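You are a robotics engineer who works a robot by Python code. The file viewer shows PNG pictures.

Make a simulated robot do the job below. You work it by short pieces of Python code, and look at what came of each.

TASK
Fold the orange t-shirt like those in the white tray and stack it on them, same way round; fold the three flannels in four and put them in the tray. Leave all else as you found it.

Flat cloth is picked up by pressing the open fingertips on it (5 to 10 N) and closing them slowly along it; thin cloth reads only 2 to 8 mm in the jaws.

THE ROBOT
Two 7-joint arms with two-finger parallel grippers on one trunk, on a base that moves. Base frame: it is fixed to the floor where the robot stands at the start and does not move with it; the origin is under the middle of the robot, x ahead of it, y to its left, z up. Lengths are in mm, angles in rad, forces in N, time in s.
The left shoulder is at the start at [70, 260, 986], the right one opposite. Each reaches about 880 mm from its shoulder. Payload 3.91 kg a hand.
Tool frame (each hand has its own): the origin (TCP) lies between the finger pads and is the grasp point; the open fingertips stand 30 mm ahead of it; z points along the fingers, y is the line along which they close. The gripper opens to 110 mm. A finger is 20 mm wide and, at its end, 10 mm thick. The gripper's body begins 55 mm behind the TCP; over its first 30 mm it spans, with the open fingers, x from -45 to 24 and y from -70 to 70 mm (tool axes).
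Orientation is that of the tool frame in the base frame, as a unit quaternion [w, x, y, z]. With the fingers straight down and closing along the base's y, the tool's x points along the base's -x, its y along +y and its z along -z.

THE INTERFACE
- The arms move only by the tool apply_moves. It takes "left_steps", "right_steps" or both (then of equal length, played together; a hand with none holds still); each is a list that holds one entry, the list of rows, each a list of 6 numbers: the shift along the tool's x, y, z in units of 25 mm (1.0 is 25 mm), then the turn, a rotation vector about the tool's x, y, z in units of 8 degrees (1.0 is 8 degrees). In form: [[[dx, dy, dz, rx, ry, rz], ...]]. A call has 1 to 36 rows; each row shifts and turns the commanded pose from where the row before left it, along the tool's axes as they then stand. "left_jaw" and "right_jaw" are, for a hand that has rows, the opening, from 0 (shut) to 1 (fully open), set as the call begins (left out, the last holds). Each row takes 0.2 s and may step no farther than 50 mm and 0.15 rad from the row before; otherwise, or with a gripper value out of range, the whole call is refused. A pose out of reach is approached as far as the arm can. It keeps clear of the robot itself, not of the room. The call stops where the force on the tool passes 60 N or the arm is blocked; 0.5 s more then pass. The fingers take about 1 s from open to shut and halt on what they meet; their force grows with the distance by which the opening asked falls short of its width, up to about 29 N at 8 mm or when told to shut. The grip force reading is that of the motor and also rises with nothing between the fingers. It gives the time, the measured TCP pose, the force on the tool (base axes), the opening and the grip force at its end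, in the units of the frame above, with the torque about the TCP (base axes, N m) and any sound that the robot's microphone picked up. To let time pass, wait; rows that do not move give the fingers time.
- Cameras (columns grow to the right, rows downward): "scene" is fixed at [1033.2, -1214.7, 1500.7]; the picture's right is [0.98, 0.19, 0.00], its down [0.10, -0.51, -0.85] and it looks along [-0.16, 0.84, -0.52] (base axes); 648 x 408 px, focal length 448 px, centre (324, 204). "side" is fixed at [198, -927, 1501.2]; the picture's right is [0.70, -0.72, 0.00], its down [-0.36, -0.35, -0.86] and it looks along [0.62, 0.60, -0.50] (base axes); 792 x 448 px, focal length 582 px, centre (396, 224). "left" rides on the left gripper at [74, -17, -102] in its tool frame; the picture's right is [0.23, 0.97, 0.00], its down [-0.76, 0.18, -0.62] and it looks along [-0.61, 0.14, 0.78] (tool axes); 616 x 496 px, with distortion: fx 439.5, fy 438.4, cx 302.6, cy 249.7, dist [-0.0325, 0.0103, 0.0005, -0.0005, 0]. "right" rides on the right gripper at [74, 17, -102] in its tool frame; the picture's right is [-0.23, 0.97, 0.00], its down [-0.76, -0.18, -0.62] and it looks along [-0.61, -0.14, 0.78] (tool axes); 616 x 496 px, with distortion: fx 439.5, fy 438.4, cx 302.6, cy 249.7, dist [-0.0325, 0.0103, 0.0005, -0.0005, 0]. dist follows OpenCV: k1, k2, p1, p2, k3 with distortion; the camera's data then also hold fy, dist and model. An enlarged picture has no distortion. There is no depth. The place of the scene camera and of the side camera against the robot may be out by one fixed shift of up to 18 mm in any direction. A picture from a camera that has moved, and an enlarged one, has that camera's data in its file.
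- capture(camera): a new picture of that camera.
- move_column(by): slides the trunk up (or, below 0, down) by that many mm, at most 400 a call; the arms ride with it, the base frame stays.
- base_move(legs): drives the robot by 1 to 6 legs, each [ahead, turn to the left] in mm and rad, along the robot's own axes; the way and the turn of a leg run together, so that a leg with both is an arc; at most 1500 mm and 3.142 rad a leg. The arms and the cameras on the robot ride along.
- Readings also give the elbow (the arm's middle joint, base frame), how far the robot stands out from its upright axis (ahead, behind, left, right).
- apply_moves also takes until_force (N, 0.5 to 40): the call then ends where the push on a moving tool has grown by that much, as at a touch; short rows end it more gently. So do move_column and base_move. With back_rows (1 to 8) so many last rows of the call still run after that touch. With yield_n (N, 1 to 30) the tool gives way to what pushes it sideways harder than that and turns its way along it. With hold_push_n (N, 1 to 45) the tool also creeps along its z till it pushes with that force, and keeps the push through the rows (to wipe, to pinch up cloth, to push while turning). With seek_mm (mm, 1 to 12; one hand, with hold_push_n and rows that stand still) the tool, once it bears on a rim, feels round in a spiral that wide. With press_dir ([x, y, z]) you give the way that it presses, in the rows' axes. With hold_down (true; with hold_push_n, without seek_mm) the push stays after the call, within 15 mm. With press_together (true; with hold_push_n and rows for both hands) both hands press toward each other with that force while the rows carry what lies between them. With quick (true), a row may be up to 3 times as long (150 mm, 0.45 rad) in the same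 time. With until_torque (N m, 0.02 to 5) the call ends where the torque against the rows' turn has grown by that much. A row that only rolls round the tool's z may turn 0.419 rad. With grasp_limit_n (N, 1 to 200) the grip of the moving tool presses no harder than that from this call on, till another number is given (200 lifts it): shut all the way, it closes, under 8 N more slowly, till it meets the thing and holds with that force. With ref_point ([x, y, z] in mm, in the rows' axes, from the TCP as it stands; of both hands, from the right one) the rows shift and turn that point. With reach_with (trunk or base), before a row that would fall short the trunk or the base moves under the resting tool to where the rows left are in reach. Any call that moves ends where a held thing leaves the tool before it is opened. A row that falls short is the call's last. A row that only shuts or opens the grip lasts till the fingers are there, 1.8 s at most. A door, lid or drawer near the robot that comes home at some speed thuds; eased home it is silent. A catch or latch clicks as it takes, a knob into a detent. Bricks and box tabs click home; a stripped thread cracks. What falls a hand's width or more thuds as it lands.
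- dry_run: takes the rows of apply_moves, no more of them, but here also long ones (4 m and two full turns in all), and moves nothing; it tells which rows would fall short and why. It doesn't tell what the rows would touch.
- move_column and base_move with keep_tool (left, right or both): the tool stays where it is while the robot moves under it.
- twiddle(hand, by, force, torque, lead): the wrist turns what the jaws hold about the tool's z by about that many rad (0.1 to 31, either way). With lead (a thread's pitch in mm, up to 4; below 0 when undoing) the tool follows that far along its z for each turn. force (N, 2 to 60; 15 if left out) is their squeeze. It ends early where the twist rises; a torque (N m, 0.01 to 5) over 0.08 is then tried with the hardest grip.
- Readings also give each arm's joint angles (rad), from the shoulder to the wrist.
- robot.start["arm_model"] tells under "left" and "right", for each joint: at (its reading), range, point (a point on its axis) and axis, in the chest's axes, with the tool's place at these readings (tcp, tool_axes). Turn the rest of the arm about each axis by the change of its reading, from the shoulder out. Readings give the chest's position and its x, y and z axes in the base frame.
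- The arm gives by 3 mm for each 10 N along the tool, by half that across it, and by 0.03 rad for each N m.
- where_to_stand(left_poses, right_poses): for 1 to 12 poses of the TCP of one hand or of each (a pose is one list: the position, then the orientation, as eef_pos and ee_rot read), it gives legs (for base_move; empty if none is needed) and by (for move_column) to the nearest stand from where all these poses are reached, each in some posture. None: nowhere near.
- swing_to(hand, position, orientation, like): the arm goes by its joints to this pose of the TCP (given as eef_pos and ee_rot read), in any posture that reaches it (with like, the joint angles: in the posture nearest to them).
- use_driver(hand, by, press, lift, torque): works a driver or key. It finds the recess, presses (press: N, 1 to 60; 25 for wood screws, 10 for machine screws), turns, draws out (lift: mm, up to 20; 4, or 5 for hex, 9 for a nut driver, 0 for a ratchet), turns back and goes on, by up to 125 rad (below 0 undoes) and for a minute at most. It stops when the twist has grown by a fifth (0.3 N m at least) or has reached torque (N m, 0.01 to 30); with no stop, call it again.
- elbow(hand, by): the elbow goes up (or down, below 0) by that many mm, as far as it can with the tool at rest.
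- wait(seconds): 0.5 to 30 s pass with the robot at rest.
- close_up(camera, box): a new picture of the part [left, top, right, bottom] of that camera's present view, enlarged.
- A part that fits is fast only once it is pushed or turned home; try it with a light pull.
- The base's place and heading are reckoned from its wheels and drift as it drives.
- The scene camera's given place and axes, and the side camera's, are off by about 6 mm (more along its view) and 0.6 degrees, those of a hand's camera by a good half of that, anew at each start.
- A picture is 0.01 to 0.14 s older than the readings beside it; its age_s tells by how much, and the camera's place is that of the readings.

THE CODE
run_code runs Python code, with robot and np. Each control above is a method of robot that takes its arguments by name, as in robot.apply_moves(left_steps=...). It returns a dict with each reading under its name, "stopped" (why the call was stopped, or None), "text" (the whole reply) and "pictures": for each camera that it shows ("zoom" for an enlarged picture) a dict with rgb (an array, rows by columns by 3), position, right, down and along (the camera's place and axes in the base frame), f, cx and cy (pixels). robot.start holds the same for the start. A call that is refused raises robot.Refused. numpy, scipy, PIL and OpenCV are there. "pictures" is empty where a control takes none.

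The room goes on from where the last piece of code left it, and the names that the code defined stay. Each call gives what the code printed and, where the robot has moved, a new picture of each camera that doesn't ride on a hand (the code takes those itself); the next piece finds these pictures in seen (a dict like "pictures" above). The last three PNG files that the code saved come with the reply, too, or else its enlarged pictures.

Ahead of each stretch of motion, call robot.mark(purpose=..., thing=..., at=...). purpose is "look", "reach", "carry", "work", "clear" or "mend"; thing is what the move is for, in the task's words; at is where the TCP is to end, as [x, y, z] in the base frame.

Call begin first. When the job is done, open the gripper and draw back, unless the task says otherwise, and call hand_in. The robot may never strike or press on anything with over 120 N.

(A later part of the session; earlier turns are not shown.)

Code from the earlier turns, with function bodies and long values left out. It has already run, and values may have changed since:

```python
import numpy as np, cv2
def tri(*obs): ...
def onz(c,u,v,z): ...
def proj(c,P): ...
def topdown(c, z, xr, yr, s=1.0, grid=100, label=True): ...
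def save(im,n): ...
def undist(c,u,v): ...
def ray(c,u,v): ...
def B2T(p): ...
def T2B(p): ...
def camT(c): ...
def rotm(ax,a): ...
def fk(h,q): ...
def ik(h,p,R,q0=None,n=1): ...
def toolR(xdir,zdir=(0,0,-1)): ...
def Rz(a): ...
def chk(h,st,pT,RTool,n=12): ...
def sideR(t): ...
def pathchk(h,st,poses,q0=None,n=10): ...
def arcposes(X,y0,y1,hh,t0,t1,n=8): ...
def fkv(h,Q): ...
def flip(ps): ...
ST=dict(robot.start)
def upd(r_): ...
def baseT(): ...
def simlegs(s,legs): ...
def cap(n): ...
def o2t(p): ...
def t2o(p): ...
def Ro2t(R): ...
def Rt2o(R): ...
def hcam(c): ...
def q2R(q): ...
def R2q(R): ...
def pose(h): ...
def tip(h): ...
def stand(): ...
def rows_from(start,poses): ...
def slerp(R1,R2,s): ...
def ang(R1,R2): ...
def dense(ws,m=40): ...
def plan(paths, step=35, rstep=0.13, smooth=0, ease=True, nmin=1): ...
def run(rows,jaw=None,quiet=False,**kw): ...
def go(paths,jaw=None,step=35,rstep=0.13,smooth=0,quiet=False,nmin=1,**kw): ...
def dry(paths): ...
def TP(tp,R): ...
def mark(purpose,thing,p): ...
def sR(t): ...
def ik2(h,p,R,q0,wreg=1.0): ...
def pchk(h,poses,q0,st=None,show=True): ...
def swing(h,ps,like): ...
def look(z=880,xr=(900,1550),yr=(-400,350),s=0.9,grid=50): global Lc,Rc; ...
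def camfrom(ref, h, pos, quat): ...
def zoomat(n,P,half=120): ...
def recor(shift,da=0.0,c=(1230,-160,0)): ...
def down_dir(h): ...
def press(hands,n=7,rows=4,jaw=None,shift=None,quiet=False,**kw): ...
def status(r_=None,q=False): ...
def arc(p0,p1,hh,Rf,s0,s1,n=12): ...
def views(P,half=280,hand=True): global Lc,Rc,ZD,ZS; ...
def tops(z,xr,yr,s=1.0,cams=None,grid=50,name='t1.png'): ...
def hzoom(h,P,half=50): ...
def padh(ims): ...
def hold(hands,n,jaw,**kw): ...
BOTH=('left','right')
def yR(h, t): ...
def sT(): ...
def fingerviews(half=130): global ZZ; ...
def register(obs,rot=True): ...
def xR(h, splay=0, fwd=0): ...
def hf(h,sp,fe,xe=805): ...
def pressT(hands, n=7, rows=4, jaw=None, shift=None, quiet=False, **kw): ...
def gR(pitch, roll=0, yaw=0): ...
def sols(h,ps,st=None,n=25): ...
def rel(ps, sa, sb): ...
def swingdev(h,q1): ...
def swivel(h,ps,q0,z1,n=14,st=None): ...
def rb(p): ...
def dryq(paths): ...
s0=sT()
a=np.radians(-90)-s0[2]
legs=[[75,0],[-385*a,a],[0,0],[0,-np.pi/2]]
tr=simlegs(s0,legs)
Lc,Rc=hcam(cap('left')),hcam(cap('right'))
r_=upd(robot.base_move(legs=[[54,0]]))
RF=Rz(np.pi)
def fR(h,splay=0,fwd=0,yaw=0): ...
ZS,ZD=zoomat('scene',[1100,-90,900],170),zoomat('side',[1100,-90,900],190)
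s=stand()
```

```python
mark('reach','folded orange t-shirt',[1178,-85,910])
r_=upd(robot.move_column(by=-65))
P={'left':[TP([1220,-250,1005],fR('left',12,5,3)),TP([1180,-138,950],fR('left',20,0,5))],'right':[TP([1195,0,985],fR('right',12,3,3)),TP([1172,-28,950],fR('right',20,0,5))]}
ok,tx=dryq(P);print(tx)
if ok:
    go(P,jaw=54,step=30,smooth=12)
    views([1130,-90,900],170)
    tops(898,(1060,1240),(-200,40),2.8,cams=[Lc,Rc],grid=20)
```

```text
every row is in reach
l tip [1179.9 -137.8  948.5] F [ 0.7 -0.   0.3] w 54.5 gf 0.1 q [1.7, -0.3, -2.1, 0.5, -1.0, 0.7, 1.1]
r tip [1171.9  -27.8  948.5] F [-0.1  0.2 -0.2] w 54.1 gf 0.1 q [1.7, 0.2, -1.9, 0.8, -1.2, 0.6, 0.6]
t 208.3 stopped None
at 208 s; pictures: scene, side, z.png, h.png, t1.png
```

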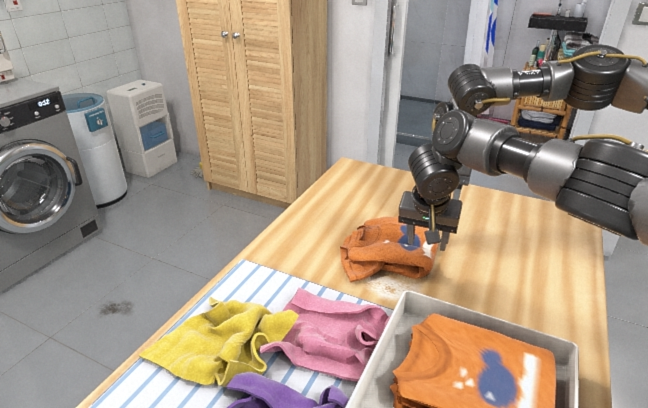

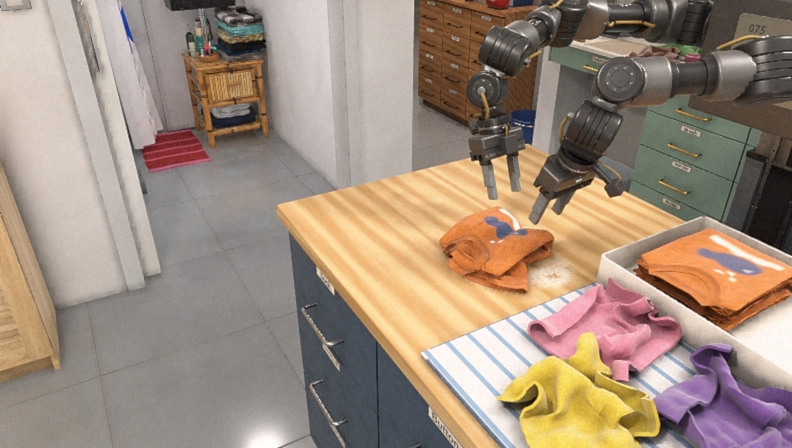

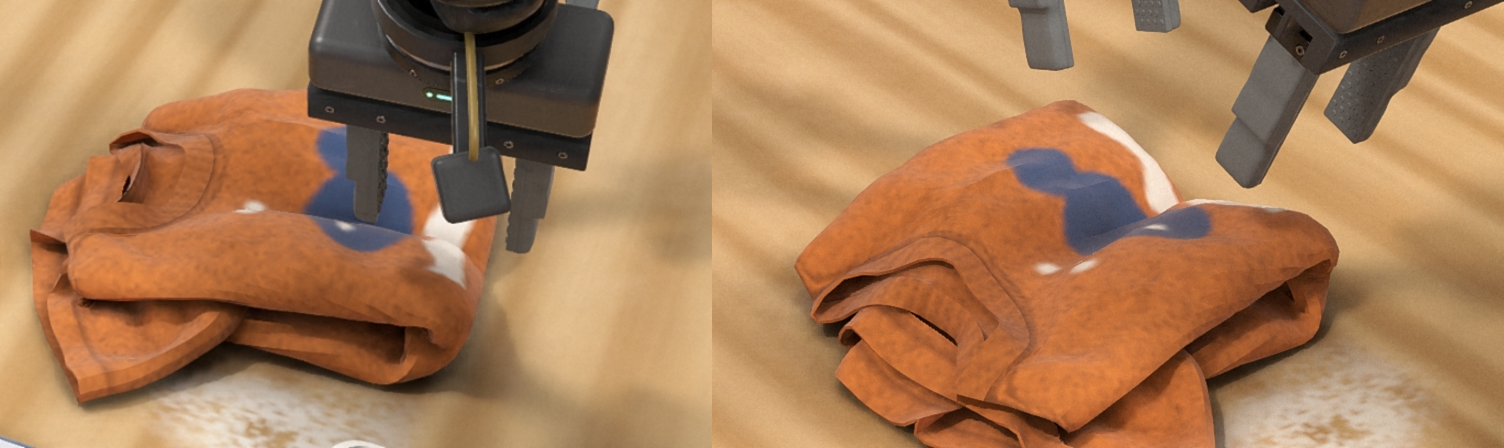

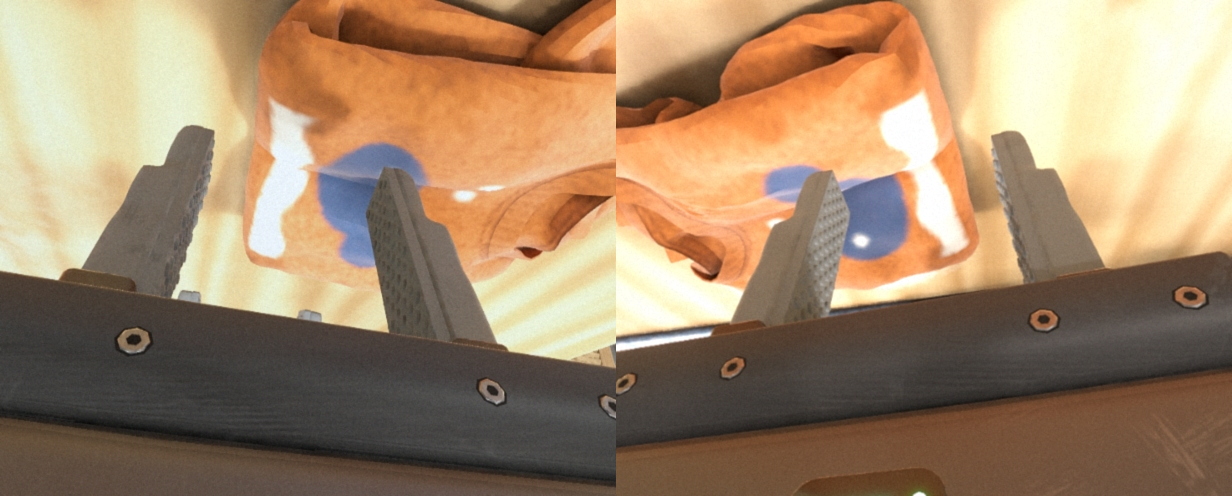

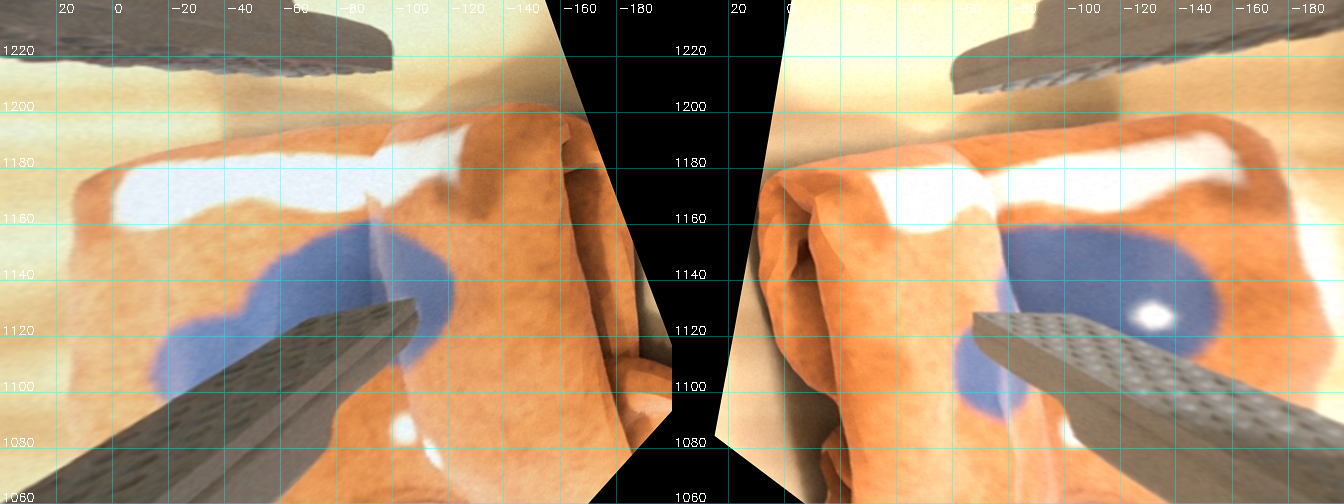

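```python
go({'left':[TP([1184,-137,930],fR('left',20,0,6)),TP([1184,-137,892],fR('left',20,0,6))],'right':[TP([1168,-31,930],fR('right',20,0,6)),TP([1168,-31,892],fR('right',20,0,6))]},jaw=46,step=14)
pressT(BOTH,5,rows=4)
pressT(BOTH,5,rows=2,jaw=26,quiet=True)
hold(BOTH,4,0)
views([1130,-90,900],170)
```

```text
l tip [1183.6 -137.4  892.5] F [ 0.2 -0.   0.2] w 46.2 gf 0.0 q [1.6, -0.3, -2.1, 0.5, -1.0, 0.6, 1.1]
r tip [1167.5  -30.3  891.6] F [-0.2 -0.4  0.6] w 46.2 gf 0.8 q [1.6, 0.2, -2.0, 0.7, -1.1, 0.6, 0.5]
t 209.8 stopped None
l tip [1183.4 -135.9  887.7] F [ 0.6 -0.4  1.5] w 46.2 gf 0.1 q [1.5, -0.3, -2.1, 0.5, -1.0, 0.6, 1.1]
r tip [1167.9  -32.9  886.9] F [-0.2  0.1  1.9] w 46.2 gf 0.8 q [1.6, 0.2, -2.0, 0.7, -1.1, 0.6, 0.5]
t 211.0 stopped None | left_mean force: [0.16, -0.5, 1.03] / right_mean force: [-0.29, 0.0, 1.12]
l tip [1183.9 -135.4  886.9] F [ 0.9 -0.5  2. ] w 6.9 gf 20.2 q [1.5, -0.3, -2.1, 0.5, -1.0, 0.6, 1.1]
r tip [1168.5  -33.6  886.1] F [0.1 0.  3.8] w 8.6 gf 13.0 q [1.6, 0.2, -2.0, 0.7, -1.1, 0.6, 0.5]
t 218.6 stopped None | left_mean force: [0.55, -0.63, 2.01] / right_mean force: [-0.02, 0.04, 3.63]
at 219 s; pictures: scene, side, z.png, h.png
```

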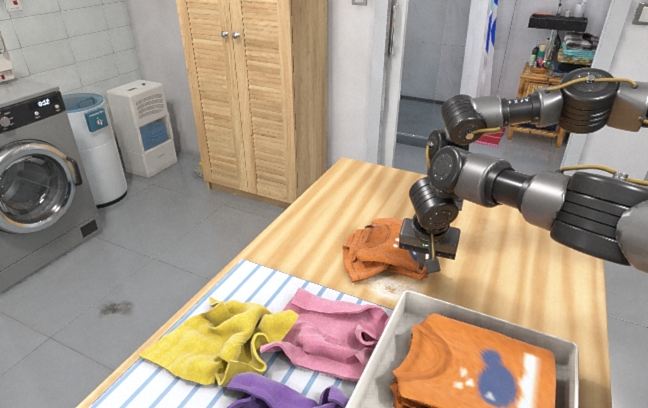

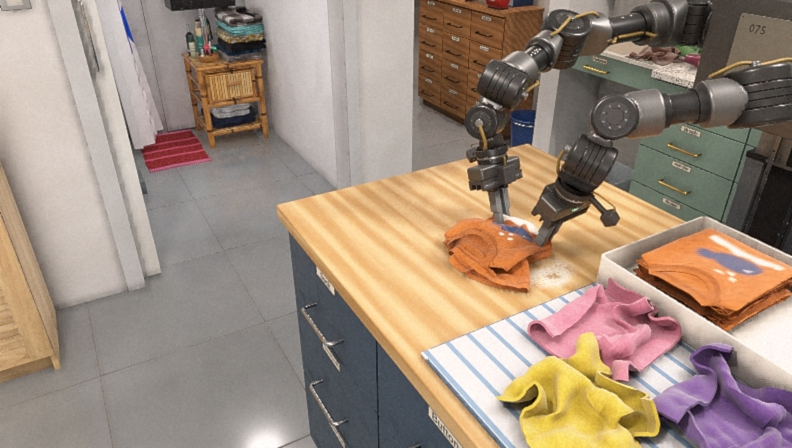

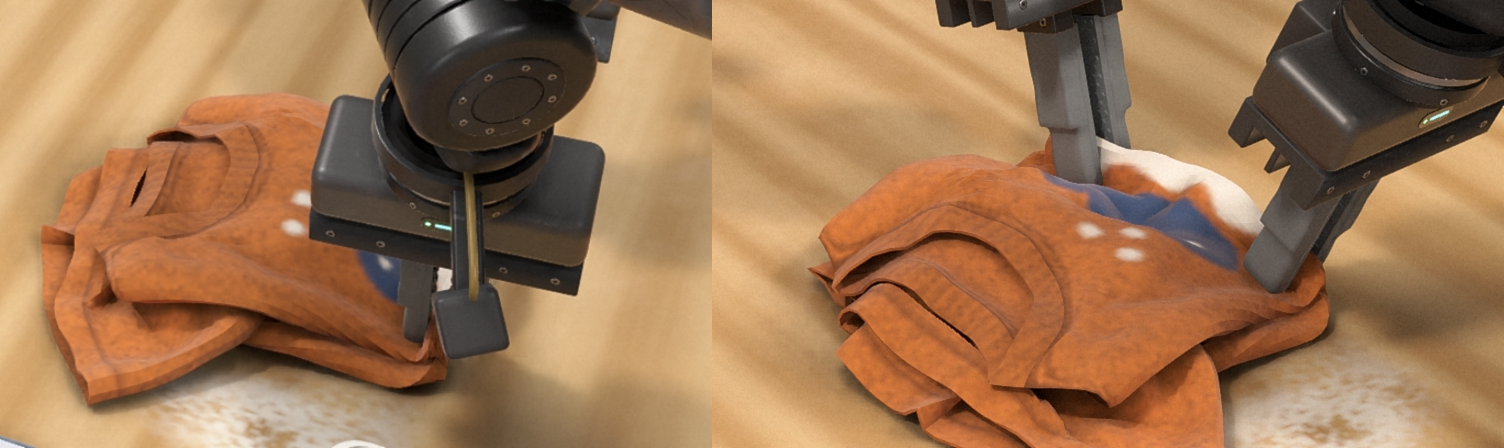

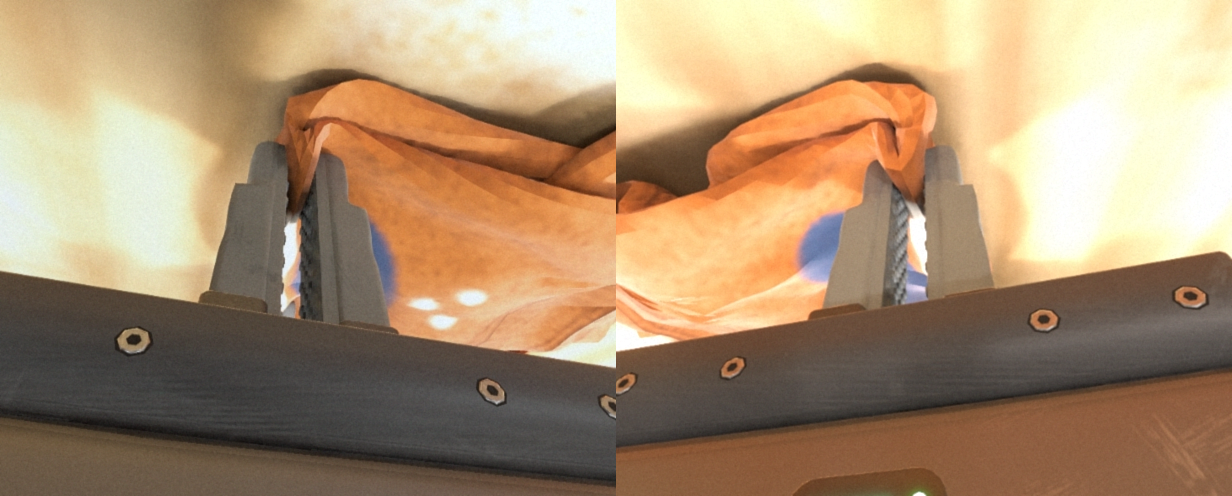

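```python
mark('carry','folded orange t-shirt',[1425,-411,990])
P={'left':[TP([1180,-139,960],fR('left',18,0,5)),TP([1185,-150,1060],fR('left',16,6,2)),TP([1205,-175,1135],fR('left',15,10,0))],
   'right':[TP([1168,-30,960],fR('right',18,0,5)),TP([1180,-38,1060],fR('right',16,6,2)),TP([1205,-62,1135],fR('right',15,10,0))]}
ok,tx=dryq(P);print(tx)
if ok:
    go(P,jaw=0,step=22,smooth=12)
    views([1200,-118,1040],190)
```

```text
every row is in reach
l tip [1203.5 -174.8 1134.1] F [0.5 0.4 0.3] w 6.6 gf 19.8 q [2.0, -0.1, -1.9, 1.0, -1.2, 0.5, 1.1]
r tip [1204.4  -61.3 1133.1] F [ 0.1 -0.6 -0.1] w 8.2 gf 11.7 q [2.1, 0.4, -1.9, 1.3, -1.2, 0.5, 1.0]
t 222.1 stopped None
at 222 s; pictures: scene, side, z.png, h.png
```

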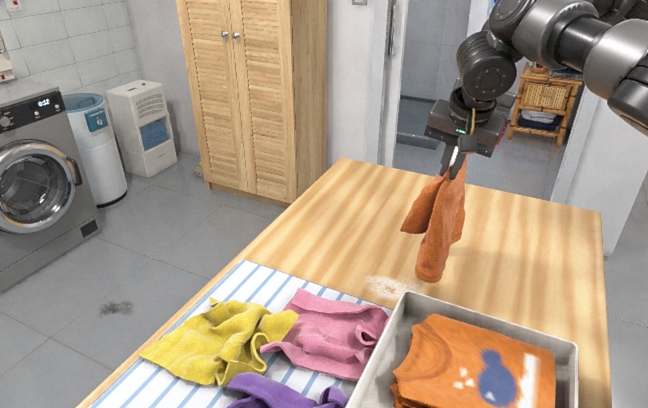

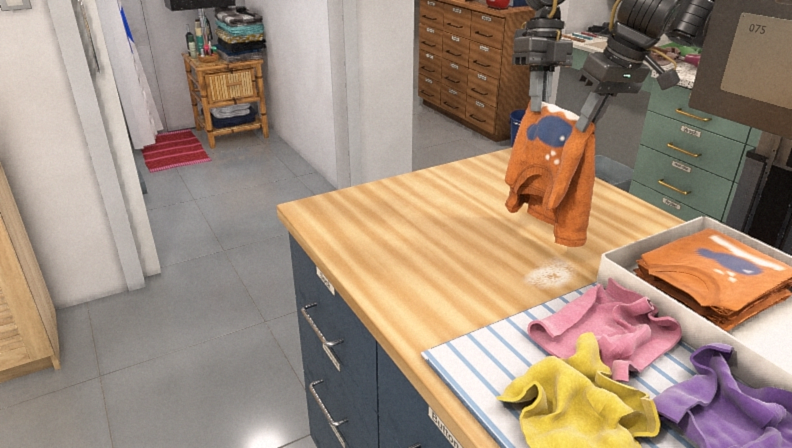

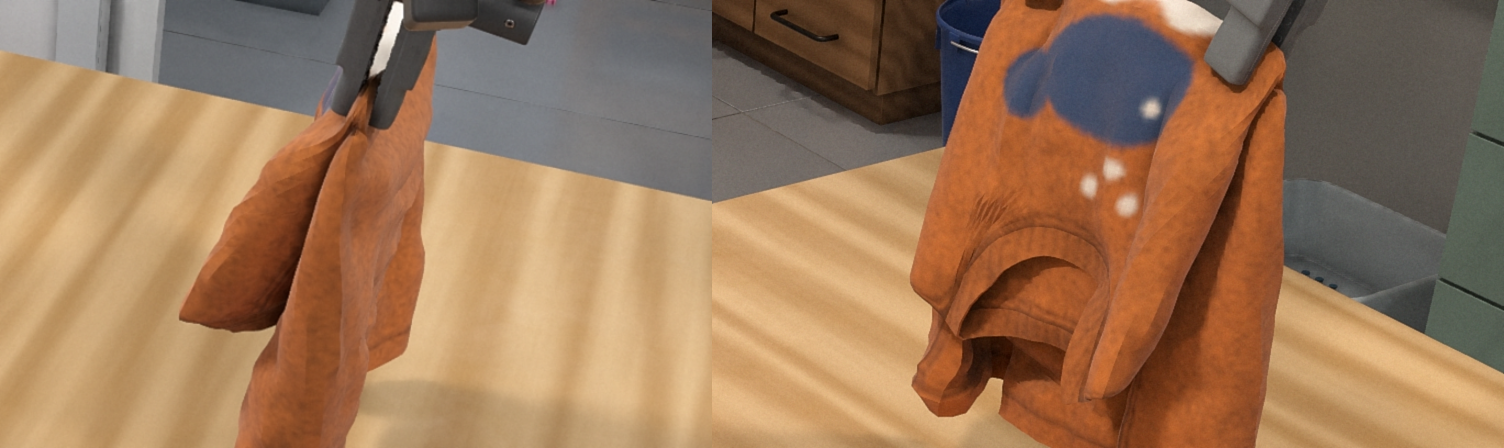

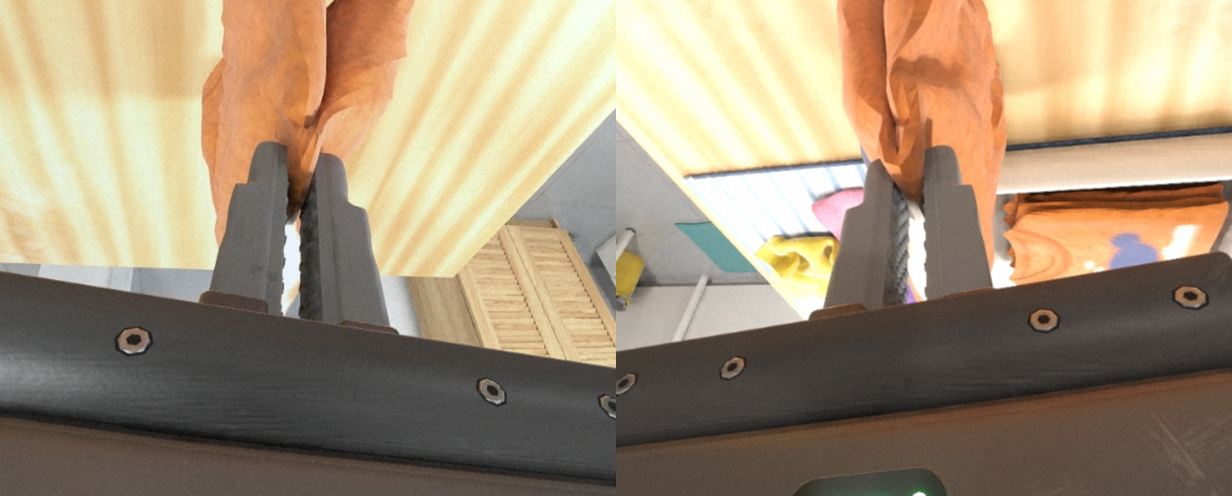

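```python
ZS,ZD=zoomat('scene',[1195,-120,1020],230),zoomat('side',[1195,-120,1020],250)
save(padh([ZS['rgb'],ZD['rgb']]),'z.png')
def frontview(c,X,yr,zr,s=1.5,grid=25):
    ys=np.arange(yr[1],yr[0],-1/s);zs=np.arange(zr[1],zr[0],-1/s);Z,Y=np.meshgrid(zs,ys,indexing='ij')
    u,v=proj(c,np.stack([np.full_like(Y,X),Y,Z],-1));im=cv2.remap(np.ascontiguousarray(c['rgb']),u.astype(np.float32),v.astype(np.float32),cv2.INTER_CUBIC)
    for z in range(int(np.ceil(zr[0]/grid))*grid,zr[1],grid):
        r=int((zr[1]-z)*s);im[r]=(im[r]*0.6+np.array([0,100,100])).astype(np.uint8);cv2.putText(im,str(z),(2,r-2),0,0.4,(255,255,255),1)
    for y in range(int(np.ceil(yr[0]/grid))*grid,yr[1],grid):
        r=min(int((yr[1]-y)*s),im.shape[1]-1);im[:,r]=(im[:,r]*0.6+np.array([0,100,100])).astype(np.uint8);cv2.putText(im,str(y),(r+2,12),0,0.35,(255,255,255),1)
    return im
save(padh([frontview(ZD,1175,(-280,40),(880,1180),2),frontview(ZD,1205,(-280,40),(880,1180),2)]),'t1.png')
```

```text
at 225 s; pictures: z.png, t1.png
```

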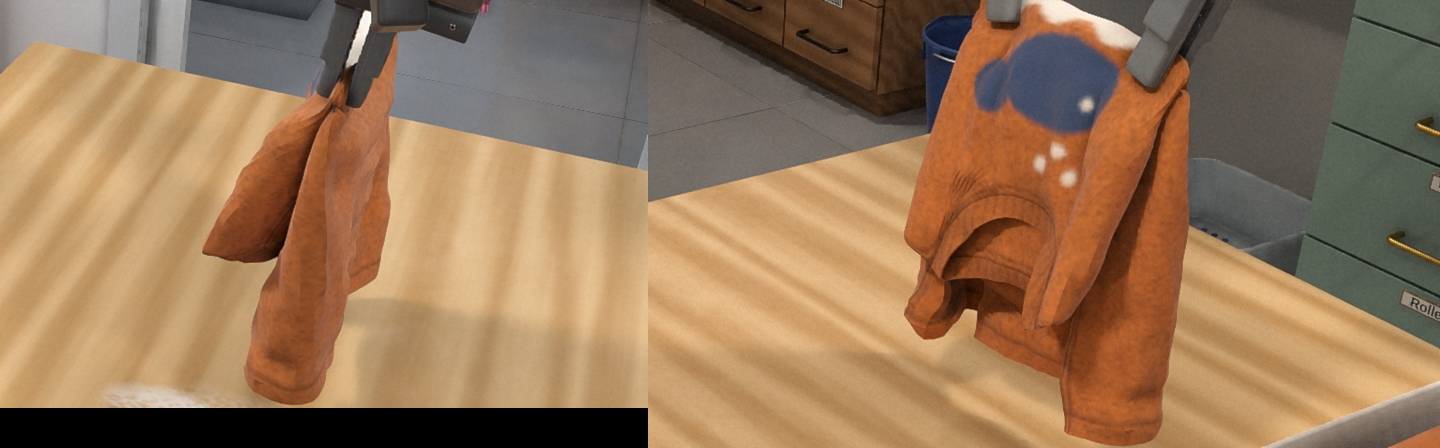

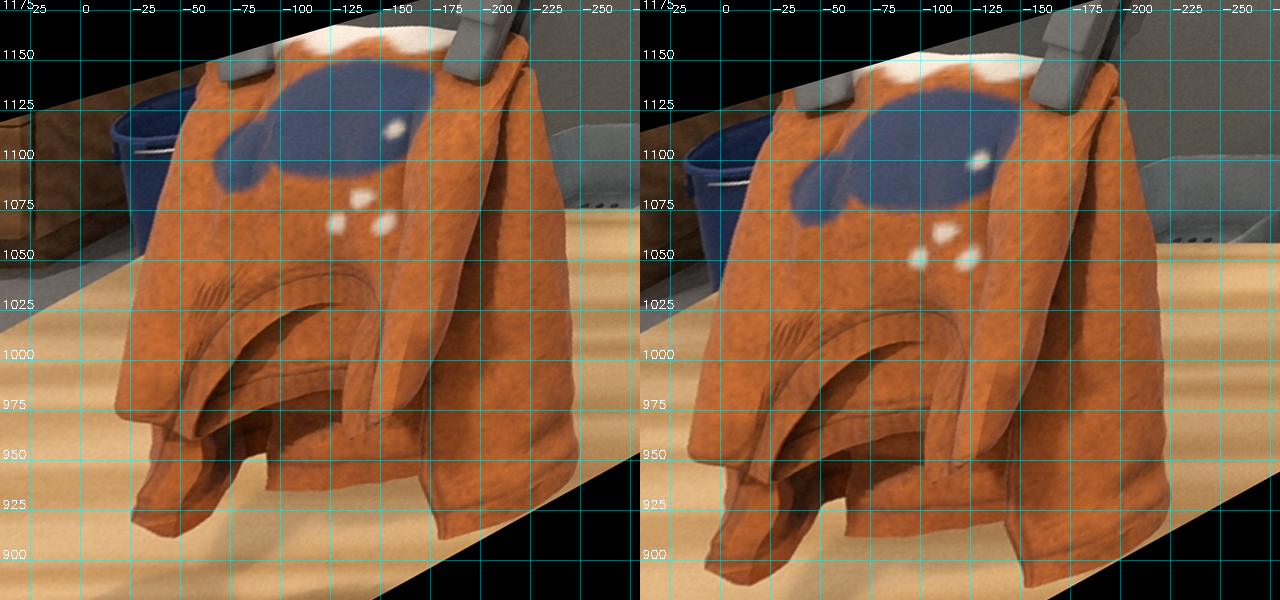

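```python
YC=-411;HW=57
def both(X,z,fwd=0,sp=15,yc=None,hw=None):
    yc=YC if yc is None else yc;hw=HW if hw is None else hw
    return {'left':TP([X,yc-hw,z],fR('left',sp,fwd)),'right':TP([X,yc+hw,z],fR('right',sp,fwd))}
def seq(*ws): return {h:[w[h] for w in ws] for h in ws[0]}
A1=[both(1208,1188,12,yc=-200),both(1210,1192,14)]
A2=[both(1212,1152,14),both(1262,1105,12),both(1330,1040,8),both(1385,985,3),both(1404,960,0)]
ok,tx=dryq(seq(*A1,*A2));print(tx)
if ok:
    go(seq(*A1),step=22,smooth=14)
    views([1230,-411,1040],240)
```

```text
right hand would fall short: row 2, 3 (row 2: the arm would meet the robot's body; short by 34.0 mm and 0.0 rad; another posture of the arm reaches the last pose; with reach_with the robot looks for a place from which the rows are in reach)
at 225 s; pictures: scene, side
```

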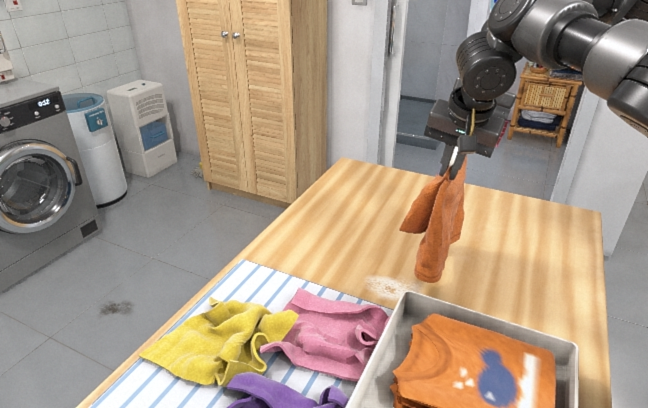

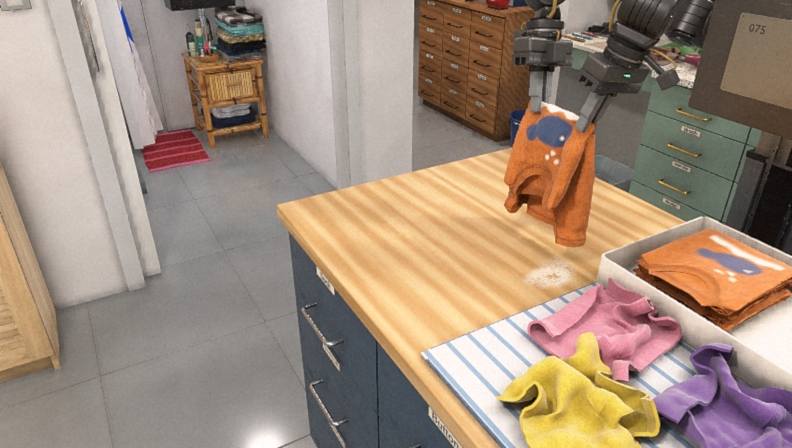

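```python
for sp,fw in ((22,18),(25,25),(28,25),(30,30)):
    A1=[both(1208,1186,(10+fw)/2,(15+sp)/2,yc=-200),both(1210,1188,fw,sp)]
    A2=[both(1212,1152,fw,sp),both(1262,1105,fw*.75,sp-3),both(1330,1040,fw*.4,18),both(1385,985,3,15),both(1404,960,0,15)]
    ok,tx=dryq(seq(*A1,*A2));print(sp,fw,tx[:140])
    if ok: break
if ok:
    go(seq(*A1),step=22,smooth=14)
    views([1230,-411,1040],240)
```

```text
22 18 every row is in reach
l tip [1211.  -467.8 1188.3] F [1.  0.5 0.2] w 6.6 gf 19.8 q [2.1, 0.7, -1.8, 1.4, -1.2, 0.5, 0.8]
r tip [1209.8 -354.3 1188.5] F [-0.1 -0.8 -0.3] w 8.2 gf 11.4 q [2.1, -0.3, -1.8, 0.8, -1.1, 0.5, 1.2]
t 228.4 stopped None
at 229 s; pictures: scene, side, z.png, h.png
```

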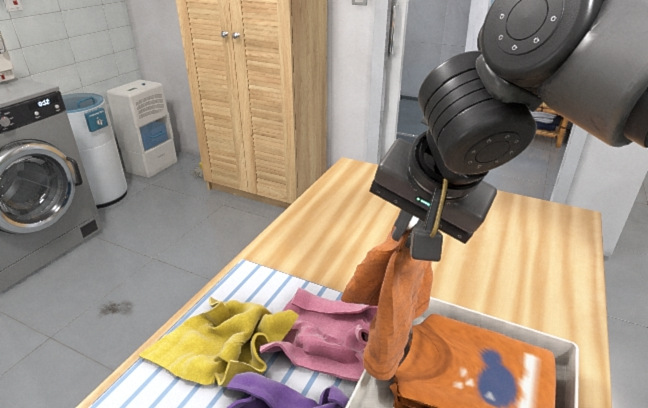

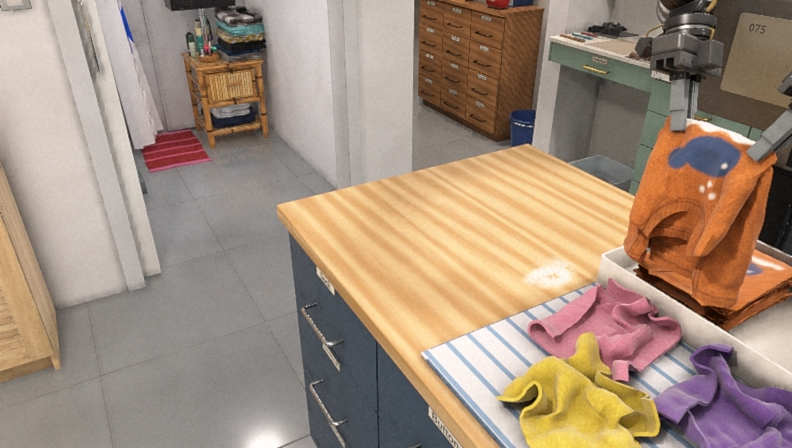

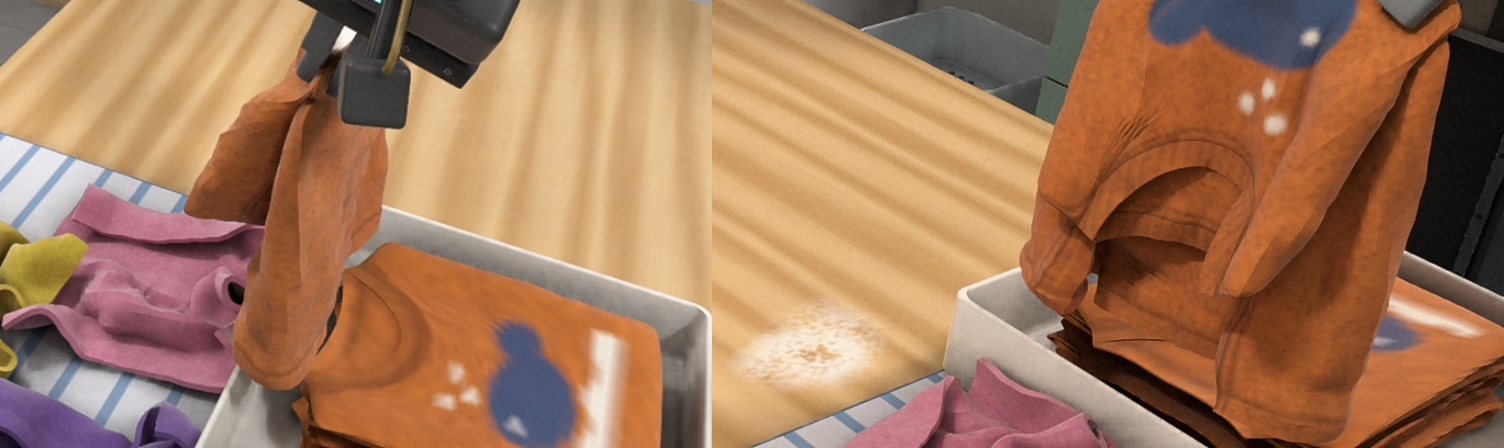

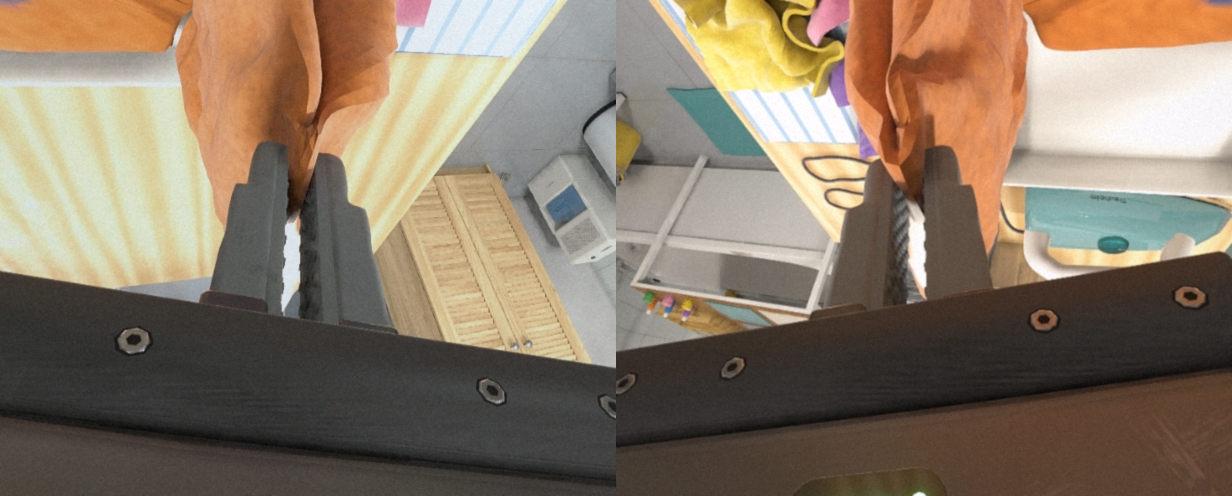

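```python
go(seq(*A2[:4]),step=16,smooth=14)
views([1310,-411,970],190)
```

```text
l tip [1384.4 -467.4  985.5] F [0.1 0.5 0.3] w 6.6 gf 19.5 q [1.9, 0.9, -1.9, 2.1, -1.2, 0.2, 1.2]
r tip [1384.2 -353.5  984.6] F [-0.4 -0.8  0. ] w 8.2 gf 10.6 q [1.8, -0.2, -1.7, 1.5, -1.2, 0.1, 1.7]
t 235.2 stopped None
at 236 s; pictures: scene, side, z.png, h.png
```

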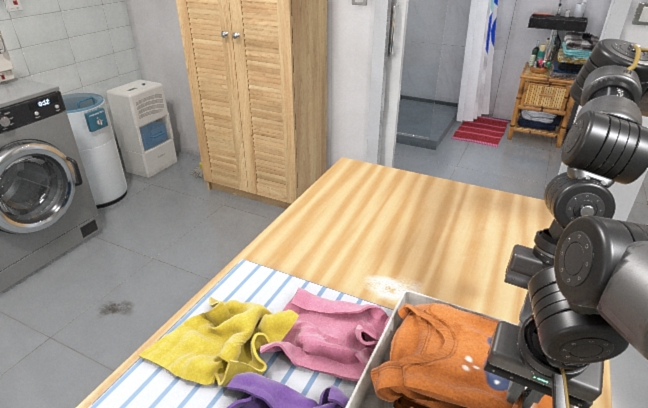

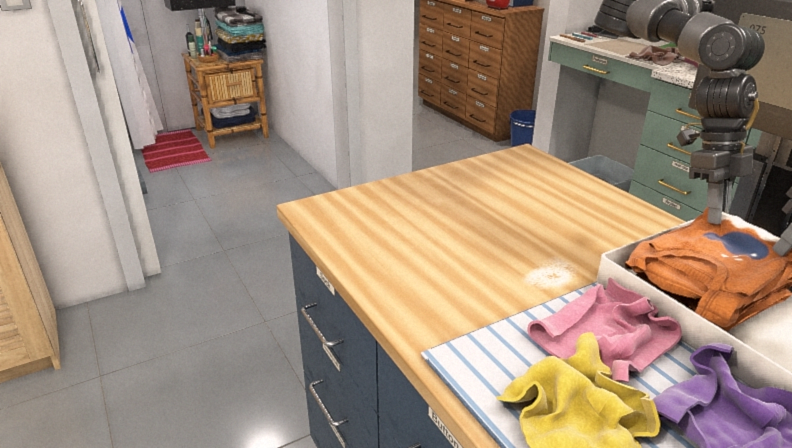

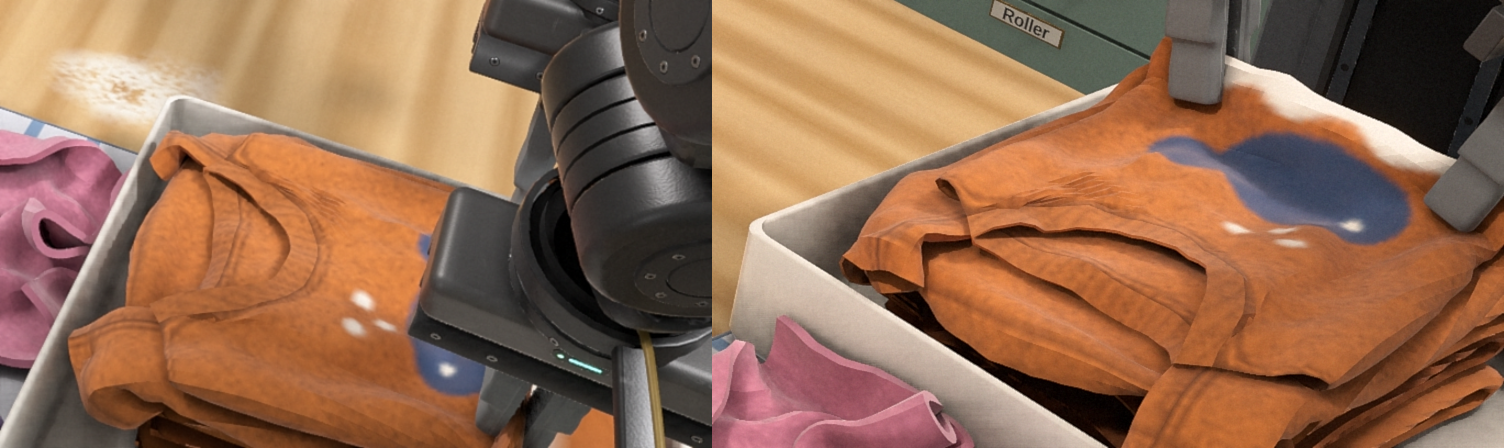

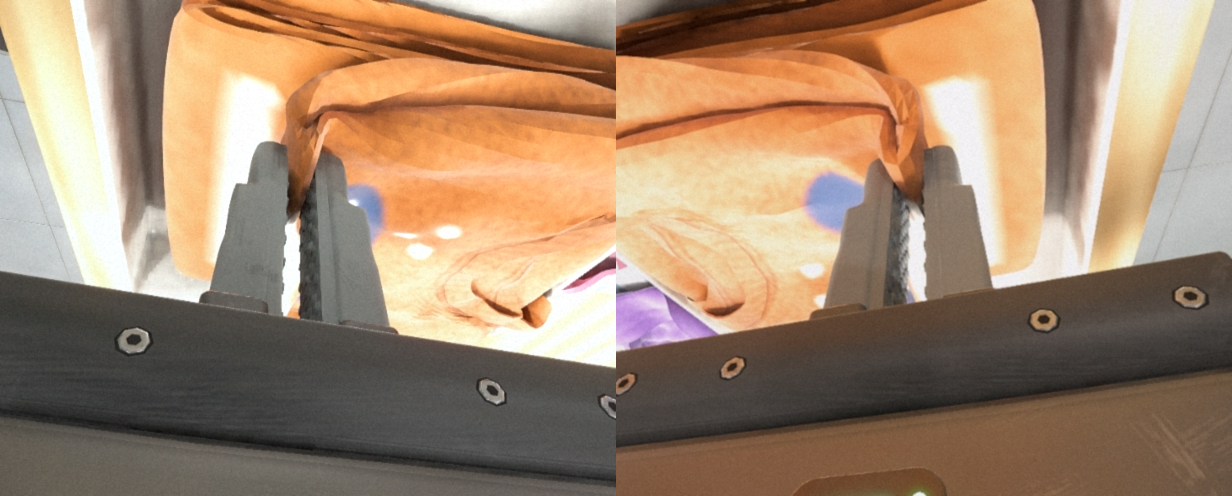

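```python
k=648/712
for n,a_,b_ in [('collar L',(205,172),(260,243)),('collar R',(157,320),(457,364)),('shoulder R',(168,355),(617,390)),('hem Lc',(152,160),(131,262)),('hem mid',(128,290),(330,375)),('hem R',(70,335),(430,402))]:
    print(n,tri((ZS,a_[0]*k,a_[1]*k),(ZD,*b_)))
tops(955,(1160,1470),(-540,-270),2.2,cams=[ZS,ZD],grid=25)
```

```text
collar L (array([1219.72886919, -361.96248775,  965.57635314]), [2.7, 2.7])
collar R (array([1224.86419604, -454.16364934,  956.23362011]), [0.6, 0.6])
shoulder R (array([1239.33561145, -499.10770587,  977.72210305]), [8.3, 8.3])
hem Lc (array([1185.02485669, -333.46411189,  943.02621797]), [4.5, 4.5])
hem mid (array([1201.55441331, -421.65507822,  935.08232531]), [3.6, 3.6])
hem R (array([1189.04171618, -472.07236746,  955.54312797]), [7.4, 7.4])
at 236 s; pictures: t1.png
```

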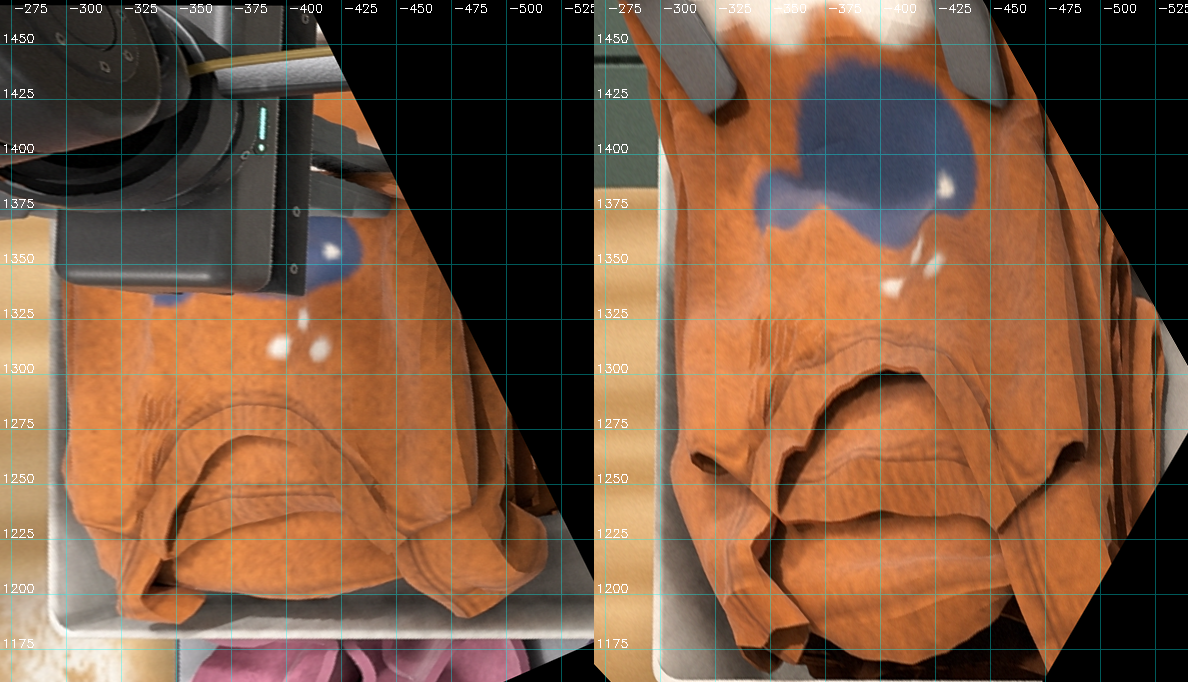

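```python
W_=seq(both(1412,970,0,yc=-413),both(1432,962,0,yc=-414))
go(W_,step=12,smooth=10)
views([1310,-411,960],190,hand=False);k=648/712
tops(958,(1160,1470),(-540,-270),2.2,cams=[ZS,ZD],grid=25)
```

```text
l tip [1432.2 -470.5  962.6] F [0.1 0.1 0.2] w 6.6 gf 19.8 q [1.8, 0.9, -1.9, 2.2, -1.2, 0.1, 1.3]
r tip [1431.5 -357.4  962.7] F [-0.5 -0.4  0.2] w 8.2 gf 11.4 q [1.7, -0.2, -1.7, 1.6, -1.2, 0.1, 1.8]
t 239.5 stopped None
at 240 s; pictures: scene, side, z.png, t1.png
```

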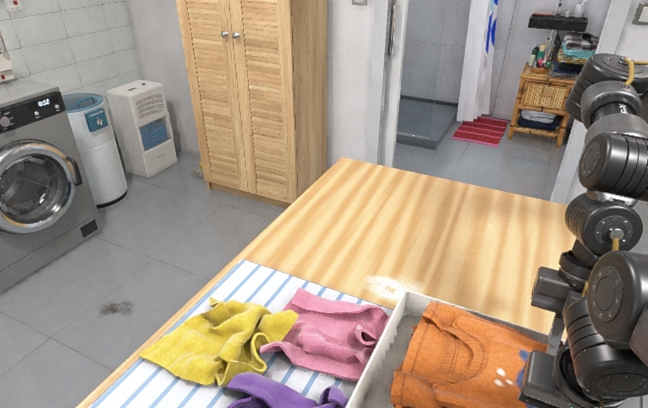

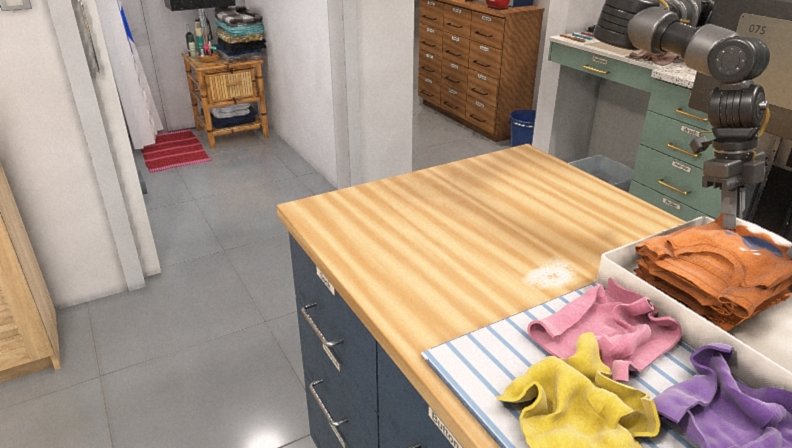

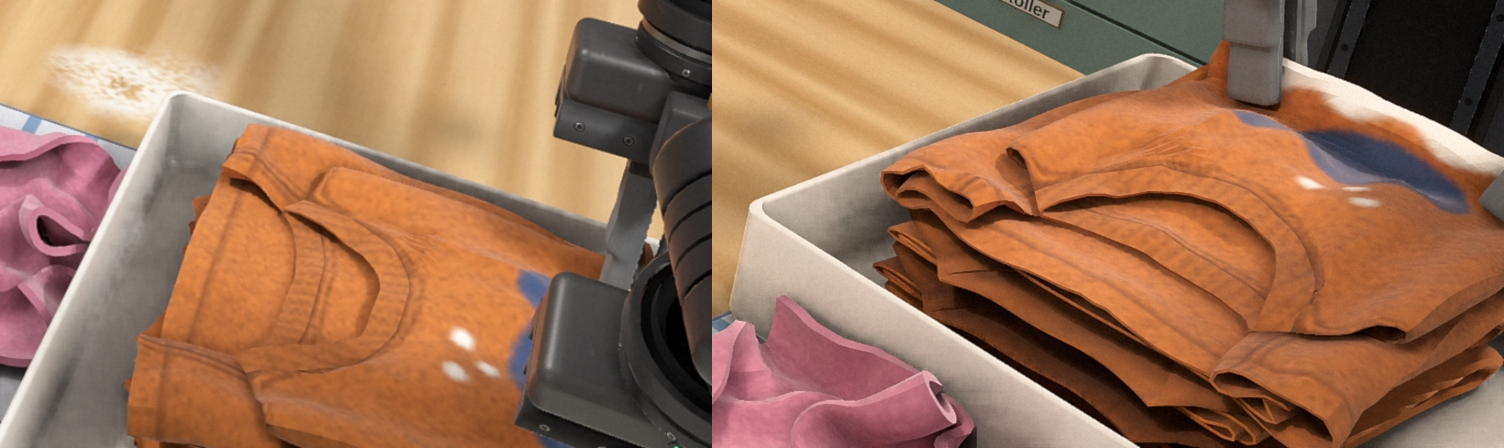

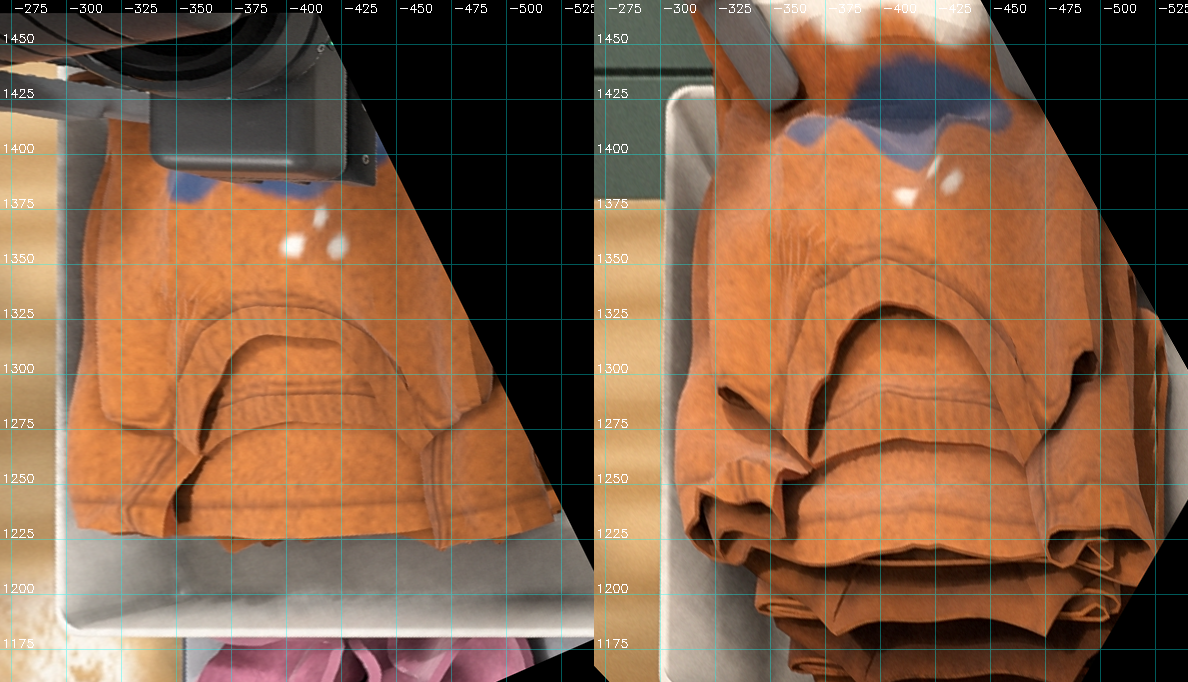

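```python
mark('clear','folded orange t-shirt',[1400,-411,1040])
P1=seq(both(1432,1005,0,yc=-414),both(1330,1025,0,20,yc=-412,hw=66),both(1236,1000,0,22,yc=-411,hw=70))
ok,tx=dryq(P1);print(tx)
if ok:
    hold(BOTH,2,28,quiet=True)
    mark('reach','orange t-shirt hem corners',[1236,-411,978])
    go(P1,step=24,smooth=12)
    views([1310,-411,960],190)
    tops(956,(1170,1400),(-550,-270),2.5,cams=[Lc,Rc],grid=20)
```

```text
every row is in reach
l tip [1236.3 -481.5  999.2] F [ 0.5 -0.2  0.4] w 27.7 gf 0.1 q [1.8, 0.6, -1.9, 1.3, -1.2, 0.6, 0.8]
r tip [1235.5 -341.3 1000.3] F [ 0.2 -0.1  0.4] w 28.1 gf 0.0 q [1.8, -0.3, -1.9, 0.8, -1.1, 0.6, 1.2]
t 243.0 stopped None
at 243 s; pictures: scene, side, z.png, h.png, t1.png
```

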